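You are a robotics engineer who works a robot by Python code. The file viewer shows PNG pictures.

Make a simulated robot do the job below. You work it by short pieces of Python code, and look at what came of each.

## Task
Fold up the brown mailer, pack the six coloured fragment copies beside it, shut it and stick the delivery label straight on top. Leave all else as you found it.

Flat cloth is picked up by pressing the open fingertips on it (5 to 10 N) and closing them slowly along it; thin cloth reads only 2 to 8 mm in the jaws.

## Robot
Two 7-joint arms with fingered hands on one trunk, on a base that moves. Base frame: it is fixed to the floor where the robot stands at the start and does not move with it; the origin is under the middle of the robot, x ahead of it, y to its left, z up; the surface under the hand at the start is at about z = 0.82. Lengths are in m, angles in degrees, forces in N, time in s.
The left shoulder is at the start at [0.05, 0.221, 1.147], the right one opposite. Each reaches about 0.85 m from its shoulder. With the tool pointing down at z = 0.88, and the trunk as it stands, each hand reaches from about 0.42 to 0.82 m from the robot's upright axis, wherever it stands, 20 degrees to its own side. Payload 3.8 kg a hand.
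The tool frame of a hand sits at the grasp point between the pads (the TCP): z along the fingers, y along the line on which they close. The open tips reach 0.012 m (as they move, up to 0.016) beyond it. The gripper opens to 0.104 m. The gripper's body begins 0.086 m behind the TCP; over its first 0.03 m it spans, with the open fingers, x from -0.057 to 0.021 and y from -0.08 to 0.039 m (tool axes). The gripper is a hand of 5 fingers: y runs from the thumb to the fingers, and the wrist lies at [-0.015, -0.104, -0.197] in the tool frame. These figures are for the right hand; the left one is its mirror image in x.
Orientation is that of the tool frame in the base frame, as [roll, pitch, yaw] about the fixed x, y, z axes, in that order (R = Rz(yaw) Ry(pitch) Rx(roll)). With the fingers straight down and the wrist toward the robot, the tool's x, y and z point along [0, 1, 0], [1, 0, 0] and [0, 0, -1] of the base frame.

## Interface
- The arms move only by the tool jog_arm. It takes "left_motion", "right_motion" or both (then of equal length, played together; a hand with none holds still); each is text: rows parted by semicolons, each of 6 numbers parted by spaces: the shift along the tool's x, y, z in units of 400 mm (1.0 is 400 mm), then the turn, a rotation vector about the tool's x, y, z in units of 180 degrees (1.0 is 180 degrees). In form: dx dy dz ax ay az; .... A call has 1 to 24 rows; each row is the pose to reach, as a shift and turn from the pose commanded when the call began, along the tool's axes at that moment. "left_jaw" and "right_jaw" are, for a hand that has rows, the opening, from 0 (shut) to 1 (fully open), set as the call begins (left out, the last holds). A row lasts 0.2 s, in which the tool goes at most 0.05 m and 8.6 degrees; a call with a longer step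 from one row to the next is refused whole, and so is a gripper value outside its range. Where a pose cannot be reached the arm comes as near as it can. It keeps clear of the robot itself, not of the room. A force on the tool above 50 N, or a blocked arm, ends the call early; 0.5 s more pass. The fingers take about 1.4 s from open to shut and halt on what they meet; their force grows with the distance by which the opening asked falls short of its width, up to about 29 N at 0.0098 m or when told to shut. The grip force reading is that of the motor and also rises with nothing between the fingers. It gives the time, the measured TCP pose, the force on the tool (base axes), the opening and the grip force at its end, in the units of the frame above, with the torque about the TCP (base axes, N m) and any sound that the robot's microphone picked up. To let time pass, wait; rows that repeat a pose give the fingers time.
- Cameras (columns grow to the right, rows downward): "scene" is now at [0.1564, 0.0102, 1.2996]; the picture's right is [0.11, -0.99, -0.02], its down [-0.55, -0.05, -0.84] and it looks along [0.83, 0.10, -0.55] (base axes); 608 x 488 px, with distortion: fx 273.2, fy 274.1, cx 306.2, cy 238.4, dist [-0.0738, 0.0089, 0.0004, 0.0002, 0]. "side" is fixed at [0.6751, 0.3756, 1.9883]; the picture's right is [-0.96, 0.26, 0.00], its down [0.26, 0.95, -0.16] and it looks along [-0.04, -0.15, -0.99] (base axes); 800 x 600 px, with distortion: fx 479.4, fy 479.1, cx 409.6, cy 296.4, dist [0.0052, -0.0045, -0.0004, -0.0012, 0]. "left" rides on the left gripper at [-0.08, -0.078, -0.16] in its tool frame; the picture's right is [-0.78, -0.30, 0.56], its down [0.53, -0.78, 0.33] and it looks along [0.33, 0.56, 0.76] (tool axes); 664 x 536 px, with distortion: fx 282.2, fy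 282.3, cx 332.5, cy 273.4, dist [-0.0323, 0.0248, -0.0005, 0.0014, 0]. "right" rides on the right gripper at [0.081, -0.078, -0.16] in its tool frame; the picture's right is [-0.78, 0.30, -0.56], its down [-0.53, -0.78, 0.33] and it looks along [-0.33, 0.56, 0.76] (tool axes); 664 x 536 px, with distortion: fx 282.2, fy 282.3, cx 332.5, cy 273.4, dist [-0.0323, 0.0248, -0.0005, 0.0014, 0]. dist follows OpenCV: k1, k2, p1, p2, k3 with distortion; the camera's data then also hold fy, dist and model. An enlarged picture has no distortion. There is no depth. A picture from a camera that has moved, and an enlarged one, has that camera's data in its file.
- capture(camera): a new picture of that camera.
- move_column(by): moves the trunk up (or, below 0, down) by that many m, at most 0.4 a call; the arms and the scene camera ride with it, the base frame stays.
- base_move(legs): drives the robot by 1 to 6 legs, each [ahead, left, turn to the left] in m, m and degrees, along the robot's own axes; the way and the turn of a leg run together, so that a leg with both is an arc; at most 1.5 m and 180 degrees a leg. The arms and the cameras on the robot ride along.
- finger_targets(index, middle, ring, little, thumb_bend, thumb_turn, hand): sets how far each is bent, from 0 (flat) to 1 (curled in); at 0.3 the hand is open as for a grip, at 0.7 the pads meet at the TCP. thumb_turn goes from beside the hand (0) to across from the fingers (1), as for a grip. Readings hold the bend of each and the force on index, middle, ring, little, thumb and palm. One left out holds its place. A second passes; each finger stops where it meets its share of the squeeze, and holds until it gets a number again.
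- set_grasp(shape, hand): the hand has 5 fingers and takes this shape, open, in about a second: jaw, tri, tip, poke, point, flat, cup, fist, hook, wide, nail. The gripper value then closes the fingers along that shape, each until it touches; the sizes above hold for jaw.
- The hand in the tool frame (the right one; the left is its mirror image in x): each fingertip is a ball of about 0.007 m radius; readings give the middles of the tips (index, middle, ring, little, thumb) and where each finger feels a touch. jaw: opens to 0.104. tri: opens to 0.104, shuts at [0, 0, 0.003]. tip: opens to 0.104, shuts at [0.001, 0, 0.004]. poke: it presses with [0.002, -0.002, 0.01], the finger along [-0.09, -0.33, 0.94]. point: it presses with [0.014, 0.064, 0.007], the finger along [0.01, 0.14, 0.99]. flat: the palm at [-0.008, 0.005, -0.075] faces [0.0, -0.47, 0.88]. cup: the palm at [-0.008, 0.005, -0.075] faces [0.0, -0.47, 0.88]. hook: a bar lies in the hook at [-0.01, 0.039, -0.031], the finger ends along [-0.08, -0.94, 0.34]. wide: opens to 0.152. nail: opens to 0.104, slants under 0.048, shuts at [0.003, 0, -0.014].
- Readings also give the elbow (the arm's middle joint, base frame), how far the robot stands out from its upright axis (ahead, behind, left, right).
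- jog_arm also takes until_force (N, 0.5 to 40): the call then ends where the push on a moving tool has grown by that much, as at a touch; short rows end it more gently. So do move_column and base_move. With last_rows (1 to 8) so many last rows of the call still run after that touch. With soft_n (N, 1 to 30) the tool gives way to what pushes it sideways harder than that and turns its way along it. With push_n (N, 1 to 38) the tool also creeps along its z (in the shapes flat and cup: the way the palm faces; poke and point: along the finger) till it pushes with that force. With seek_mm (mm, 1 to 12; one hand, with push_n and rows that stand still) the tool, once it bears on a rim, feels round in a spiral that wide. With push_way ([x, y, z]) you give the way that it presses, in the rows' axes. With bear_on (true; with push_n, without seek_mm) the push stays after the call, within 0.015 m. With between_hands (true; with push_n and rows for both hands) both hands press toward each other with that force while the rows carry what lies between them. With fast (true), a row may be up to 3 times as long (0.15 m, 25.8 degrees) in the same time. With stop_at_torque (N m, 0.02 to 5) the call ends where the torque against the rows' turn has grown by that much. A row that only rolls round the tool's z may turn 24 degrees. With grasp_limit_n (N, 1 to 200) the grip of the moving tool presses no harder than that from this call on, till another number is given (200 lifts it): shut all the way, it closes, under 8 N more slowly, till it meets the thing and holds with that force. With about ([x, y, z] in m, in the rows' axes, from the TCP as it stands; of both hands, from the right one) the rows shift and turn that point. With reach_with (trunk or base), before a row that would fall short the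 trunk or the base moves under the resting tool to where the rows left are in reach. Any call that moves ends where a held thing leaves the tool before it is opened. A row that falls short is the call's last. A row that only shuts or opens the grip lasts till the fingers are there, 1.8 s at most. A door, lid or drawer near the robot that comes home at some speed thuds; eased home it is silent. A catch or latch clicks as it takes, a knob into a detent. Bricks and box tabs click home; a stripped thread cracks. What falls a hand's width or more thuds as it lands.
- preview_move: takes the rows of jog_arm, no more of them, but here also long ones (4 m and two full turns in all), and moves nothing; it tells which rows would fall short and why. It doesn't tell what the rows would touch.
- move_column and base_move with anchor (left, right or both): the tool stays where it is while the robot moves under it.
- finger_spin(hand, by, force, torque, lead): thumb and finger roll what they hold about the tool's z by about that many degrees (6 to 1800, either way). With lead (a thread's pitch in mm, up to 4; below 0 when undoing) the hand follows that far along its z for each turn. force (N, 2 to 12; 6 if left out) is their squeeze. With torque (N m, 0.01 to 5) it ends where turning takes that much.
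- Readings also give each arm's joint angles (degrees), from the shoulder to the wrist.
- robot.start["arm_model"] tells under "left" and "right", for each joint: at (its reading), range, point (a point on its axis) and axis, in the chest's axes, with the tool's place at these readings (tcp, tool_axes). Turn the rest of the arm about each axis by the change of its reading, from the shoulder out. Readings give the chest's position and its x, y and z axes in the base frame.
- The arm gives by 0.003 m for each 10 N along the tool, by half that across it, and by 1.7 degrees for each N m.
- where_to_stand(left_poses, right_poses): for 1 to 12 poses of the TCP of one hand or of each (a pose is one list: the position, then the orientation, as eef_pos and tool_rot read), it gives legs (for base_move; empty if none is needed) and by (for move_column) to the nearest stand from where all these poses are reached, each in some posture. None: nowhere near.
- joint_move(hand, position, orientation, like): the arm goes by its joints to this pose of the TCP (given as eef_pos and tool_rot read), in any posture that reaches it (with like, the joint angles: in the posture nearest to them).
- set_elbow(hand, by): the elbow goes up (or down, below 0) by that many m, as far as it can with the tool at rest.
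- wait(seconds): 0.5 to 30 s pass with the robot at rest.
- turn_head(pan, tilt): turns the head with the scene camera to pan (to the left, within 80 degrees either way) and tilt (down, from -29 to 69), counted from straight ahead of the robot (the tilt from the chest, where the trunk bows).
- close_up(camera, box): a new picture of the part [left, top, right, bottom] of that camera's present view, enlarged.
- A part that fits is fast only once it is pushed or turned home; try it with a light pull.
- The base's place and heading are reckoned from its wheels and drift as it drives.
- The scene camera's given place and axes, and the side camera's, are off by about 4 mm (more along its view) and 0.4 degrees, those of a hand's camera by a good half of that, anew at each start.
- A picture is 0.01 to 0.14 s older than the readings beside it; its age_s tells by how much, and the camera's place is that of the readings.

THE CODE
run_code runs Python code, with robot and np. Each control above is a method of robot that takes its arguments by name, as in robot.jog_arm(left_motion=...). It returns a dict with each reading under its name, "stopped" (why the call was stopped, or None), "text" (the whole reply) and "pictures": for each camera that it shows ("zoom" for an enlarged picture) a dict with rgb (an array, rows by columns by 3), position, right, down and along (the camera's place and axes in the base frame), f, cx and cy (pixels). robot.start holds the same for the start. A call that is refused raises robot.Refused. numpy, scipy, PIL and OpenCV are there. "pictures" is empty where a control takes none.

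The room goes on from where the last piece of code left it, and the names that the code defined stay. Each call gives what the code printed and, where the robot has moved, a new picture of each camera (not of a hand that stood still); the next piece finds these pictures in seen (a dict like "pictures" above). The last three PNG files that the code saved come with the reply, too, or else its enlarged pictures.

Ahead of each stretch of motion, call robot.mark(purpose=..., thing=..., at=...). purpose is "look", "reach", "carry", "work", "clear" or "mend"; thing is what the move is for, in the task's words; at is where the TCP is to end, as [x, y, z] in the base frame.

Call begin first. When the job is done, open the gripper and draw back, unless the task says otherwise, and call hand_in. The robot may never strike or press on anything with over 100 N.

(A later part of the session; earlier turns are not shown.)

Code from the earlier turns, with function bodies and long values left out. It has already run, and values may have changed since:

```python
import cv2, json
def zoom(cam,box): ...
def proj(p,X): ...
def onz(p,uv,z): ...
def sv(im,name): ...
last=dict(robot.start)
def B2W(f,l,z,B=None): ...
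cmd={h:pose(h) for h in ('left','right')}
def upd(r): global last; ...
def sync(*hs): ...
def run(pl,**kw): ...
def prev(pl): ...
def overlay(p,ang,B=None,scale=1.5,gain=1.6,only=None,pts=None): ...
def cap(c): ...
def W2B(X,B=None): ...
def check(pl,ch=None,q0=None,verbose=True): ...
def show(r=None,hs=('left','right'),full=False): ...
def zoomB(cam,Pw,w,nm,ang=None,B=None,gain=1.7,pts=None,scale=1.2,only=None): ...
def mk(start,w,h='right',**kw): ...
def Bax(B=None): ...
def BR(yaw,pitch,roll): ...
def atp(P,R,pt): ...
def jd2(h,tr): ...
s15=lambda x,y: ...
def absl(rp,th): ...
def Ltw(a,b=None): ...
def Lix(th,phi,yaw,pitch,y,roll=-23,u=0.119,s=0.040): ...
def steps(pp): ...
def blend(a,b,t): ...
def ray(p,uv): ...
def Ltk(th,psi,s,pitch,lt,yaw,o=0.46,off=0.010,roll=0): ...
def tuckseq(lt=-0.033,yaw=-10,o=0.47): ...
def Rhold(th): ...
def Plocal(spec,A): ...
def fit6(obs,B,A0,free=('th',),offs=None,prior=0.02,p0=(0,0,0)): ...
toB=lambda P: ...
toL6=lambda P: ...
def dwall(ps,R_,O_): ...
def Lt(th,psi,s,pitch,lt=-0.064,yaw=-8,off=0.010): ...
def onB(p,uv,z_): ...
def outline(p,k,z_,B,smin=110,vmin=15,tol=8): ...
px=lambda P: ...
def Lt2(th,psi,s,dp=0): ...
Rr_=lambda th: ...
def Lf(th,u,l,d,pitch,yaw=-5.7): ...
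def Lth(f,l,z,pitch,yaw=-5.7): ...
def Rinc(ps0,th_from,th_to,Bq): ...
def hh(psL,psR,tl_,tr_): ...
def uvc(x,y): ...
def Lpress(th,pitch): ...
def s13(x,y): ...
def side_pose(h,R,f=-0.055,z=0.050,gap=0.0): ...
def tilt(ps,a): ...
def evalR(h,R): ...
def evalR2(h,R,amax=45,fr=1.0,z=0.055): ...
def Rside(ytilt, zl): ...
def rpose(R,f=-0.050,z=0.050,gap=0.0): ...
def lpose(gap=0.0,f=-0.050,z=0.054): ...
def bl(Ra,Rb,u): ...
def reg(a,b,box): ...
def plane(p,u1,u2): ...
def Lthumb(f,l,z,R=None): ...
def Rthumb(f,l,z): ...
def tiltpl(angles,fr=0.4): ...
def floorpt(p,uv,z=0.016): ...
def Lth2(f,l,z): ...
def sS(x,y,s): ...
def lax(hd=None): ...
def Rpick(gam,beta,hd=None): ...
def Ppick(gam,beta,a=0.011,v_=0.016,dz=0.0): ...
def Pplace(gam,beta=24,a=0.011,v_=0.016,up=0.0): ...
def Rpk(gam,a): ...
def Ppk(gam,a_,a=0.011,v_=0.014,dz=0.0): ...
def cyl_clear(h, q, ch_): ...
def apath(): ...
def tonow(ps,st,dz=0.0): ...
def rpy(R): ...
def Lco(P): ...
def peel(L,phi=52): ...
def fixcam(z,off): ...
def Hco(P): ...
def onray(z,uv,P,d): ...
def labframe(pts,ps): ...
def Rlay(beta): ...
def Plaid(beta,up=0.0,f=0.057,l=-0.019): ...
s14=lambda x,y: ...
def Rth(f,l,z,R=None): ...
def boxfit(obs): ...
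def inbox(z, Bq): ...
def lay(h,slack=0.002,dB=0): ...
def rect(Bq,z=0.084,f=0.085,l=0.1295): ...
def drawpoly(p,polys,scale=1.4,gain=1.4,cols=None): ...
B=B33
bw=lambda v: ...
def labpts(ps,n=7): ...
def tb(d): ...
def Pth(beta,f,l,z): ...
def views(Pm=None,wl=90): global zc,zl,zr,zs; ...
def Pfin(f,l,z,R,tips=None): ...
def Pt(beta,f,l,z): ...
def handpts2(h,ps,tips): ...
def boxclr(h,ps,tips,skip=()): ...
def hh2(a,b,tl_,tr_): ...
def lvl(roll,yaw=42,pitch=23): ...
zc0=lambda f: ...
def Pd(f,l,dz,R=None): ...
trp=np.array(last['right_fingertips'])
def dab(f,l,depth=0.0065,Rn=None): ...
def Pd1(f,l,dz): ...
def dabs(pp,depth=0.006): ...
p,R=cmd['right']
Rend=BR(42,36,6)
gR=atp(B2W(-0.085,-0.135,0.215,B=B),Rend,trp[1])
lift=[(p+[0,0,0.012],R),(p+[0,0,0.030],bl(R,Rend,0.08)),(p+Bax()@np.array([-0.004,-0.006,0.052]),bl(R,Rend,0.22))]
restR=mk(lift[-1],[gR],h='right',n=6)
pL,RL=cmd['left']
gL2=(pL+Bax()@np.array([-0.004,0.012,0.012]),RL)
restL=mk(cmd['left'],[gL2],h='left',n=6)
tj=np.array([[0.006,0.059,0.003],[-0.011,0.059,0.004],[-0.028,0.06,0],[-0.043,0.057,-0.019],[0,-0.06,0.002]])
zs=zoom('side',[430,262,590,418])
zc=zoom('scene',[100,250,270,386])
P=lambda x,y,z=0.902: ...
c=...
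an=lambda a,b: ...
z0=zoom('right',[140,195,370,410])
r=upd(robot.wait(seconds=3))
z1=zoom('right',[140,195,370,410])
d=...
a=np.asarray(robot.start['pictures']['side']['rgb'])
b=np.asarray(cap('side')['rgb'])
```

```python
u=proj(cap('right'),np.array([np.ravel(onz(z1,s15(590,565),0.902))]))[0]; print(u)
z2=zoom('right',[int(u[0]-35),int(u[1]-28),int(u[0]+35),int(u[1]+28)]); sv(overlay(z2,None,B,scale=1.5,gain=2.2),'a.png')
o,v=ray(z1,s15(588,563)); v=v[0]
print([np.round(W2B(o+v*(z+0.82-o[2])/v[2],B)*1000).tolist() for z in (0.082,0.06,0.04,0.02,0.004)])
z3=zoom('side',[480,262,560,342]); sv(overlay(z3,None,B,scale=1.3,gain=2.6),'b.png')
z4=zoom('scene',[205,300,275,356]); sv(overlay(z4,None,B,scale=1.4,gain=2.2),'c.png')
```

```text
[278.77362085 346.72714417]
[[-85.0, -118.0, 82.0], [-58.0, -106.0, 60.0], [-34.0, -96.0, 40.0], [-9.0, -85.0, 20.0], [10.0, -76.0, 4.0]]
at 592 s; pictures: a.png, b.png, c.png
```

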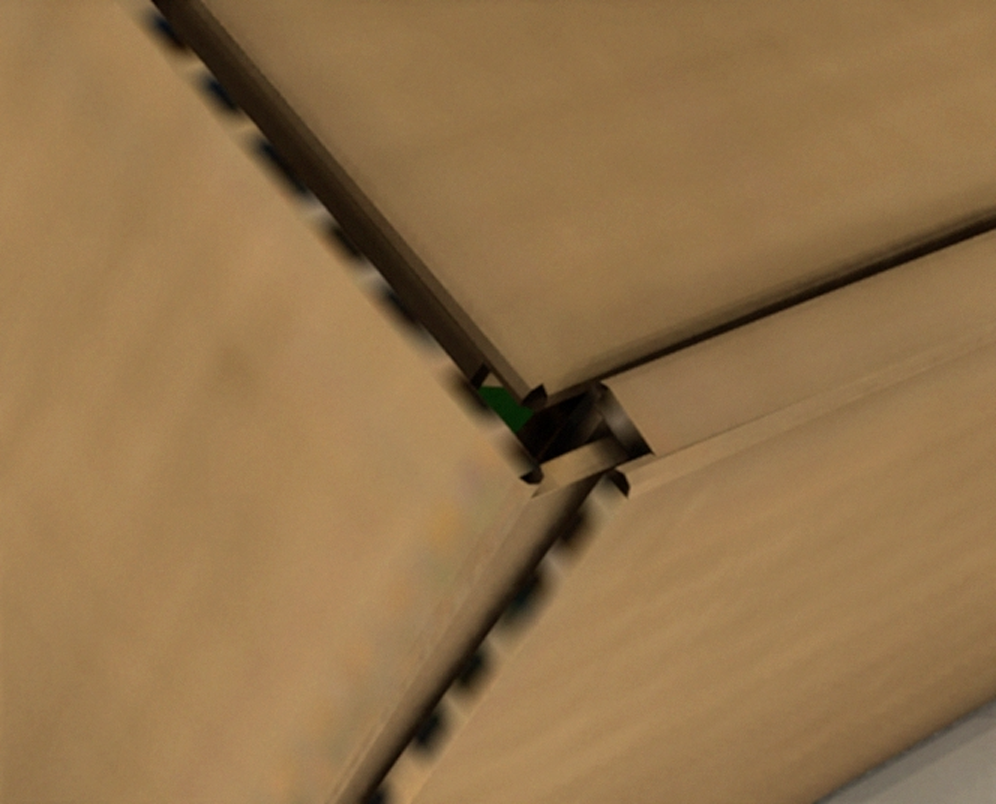

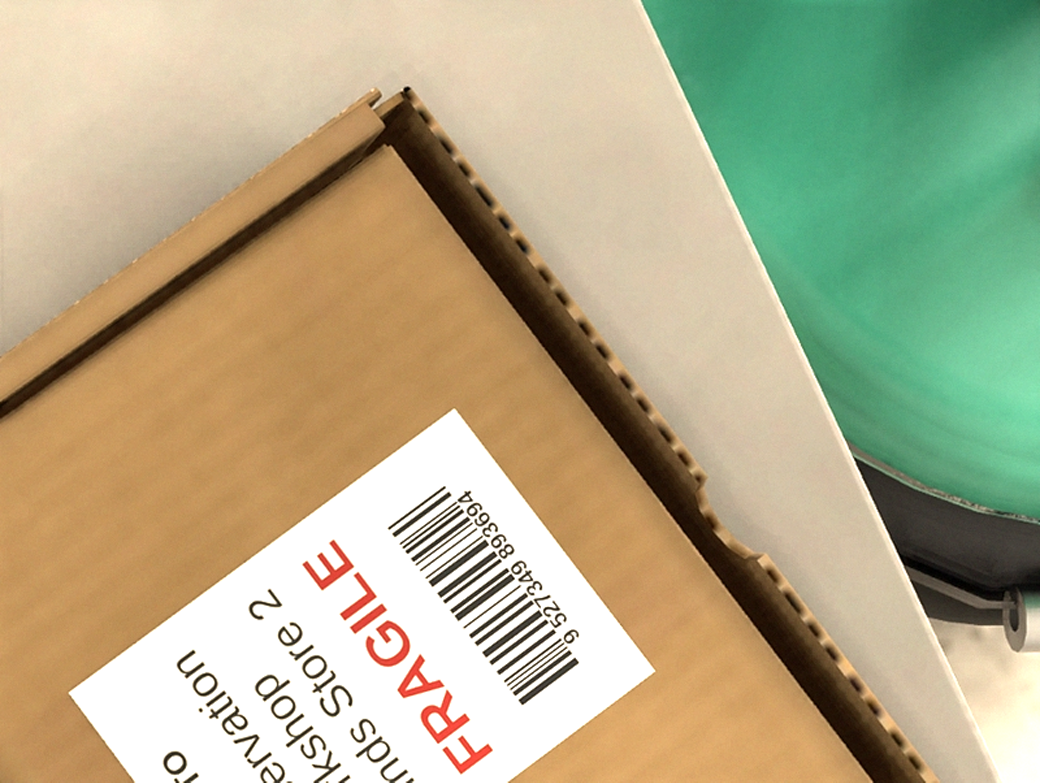

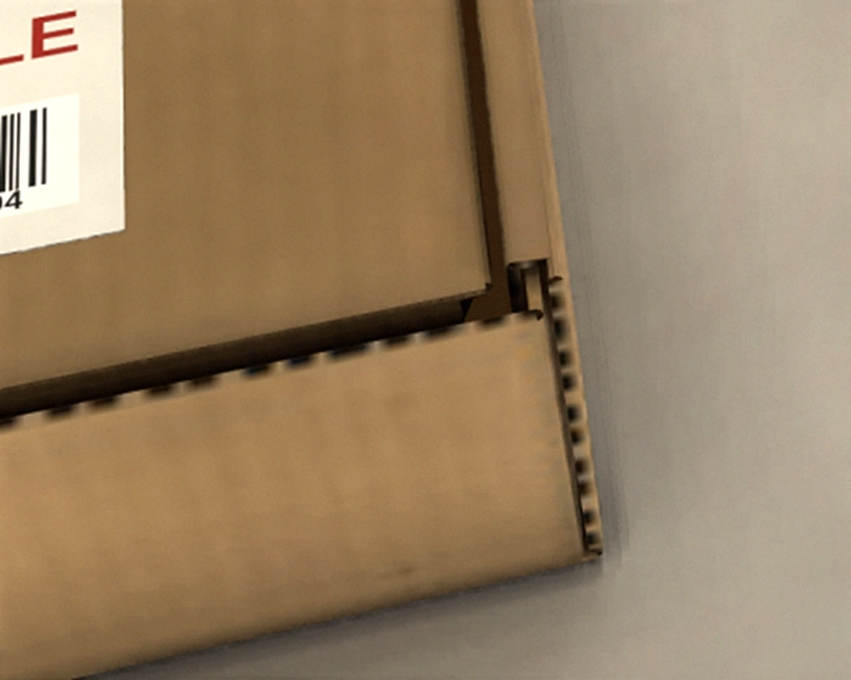

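Request:
hand_in()

```text
Handed in.
```

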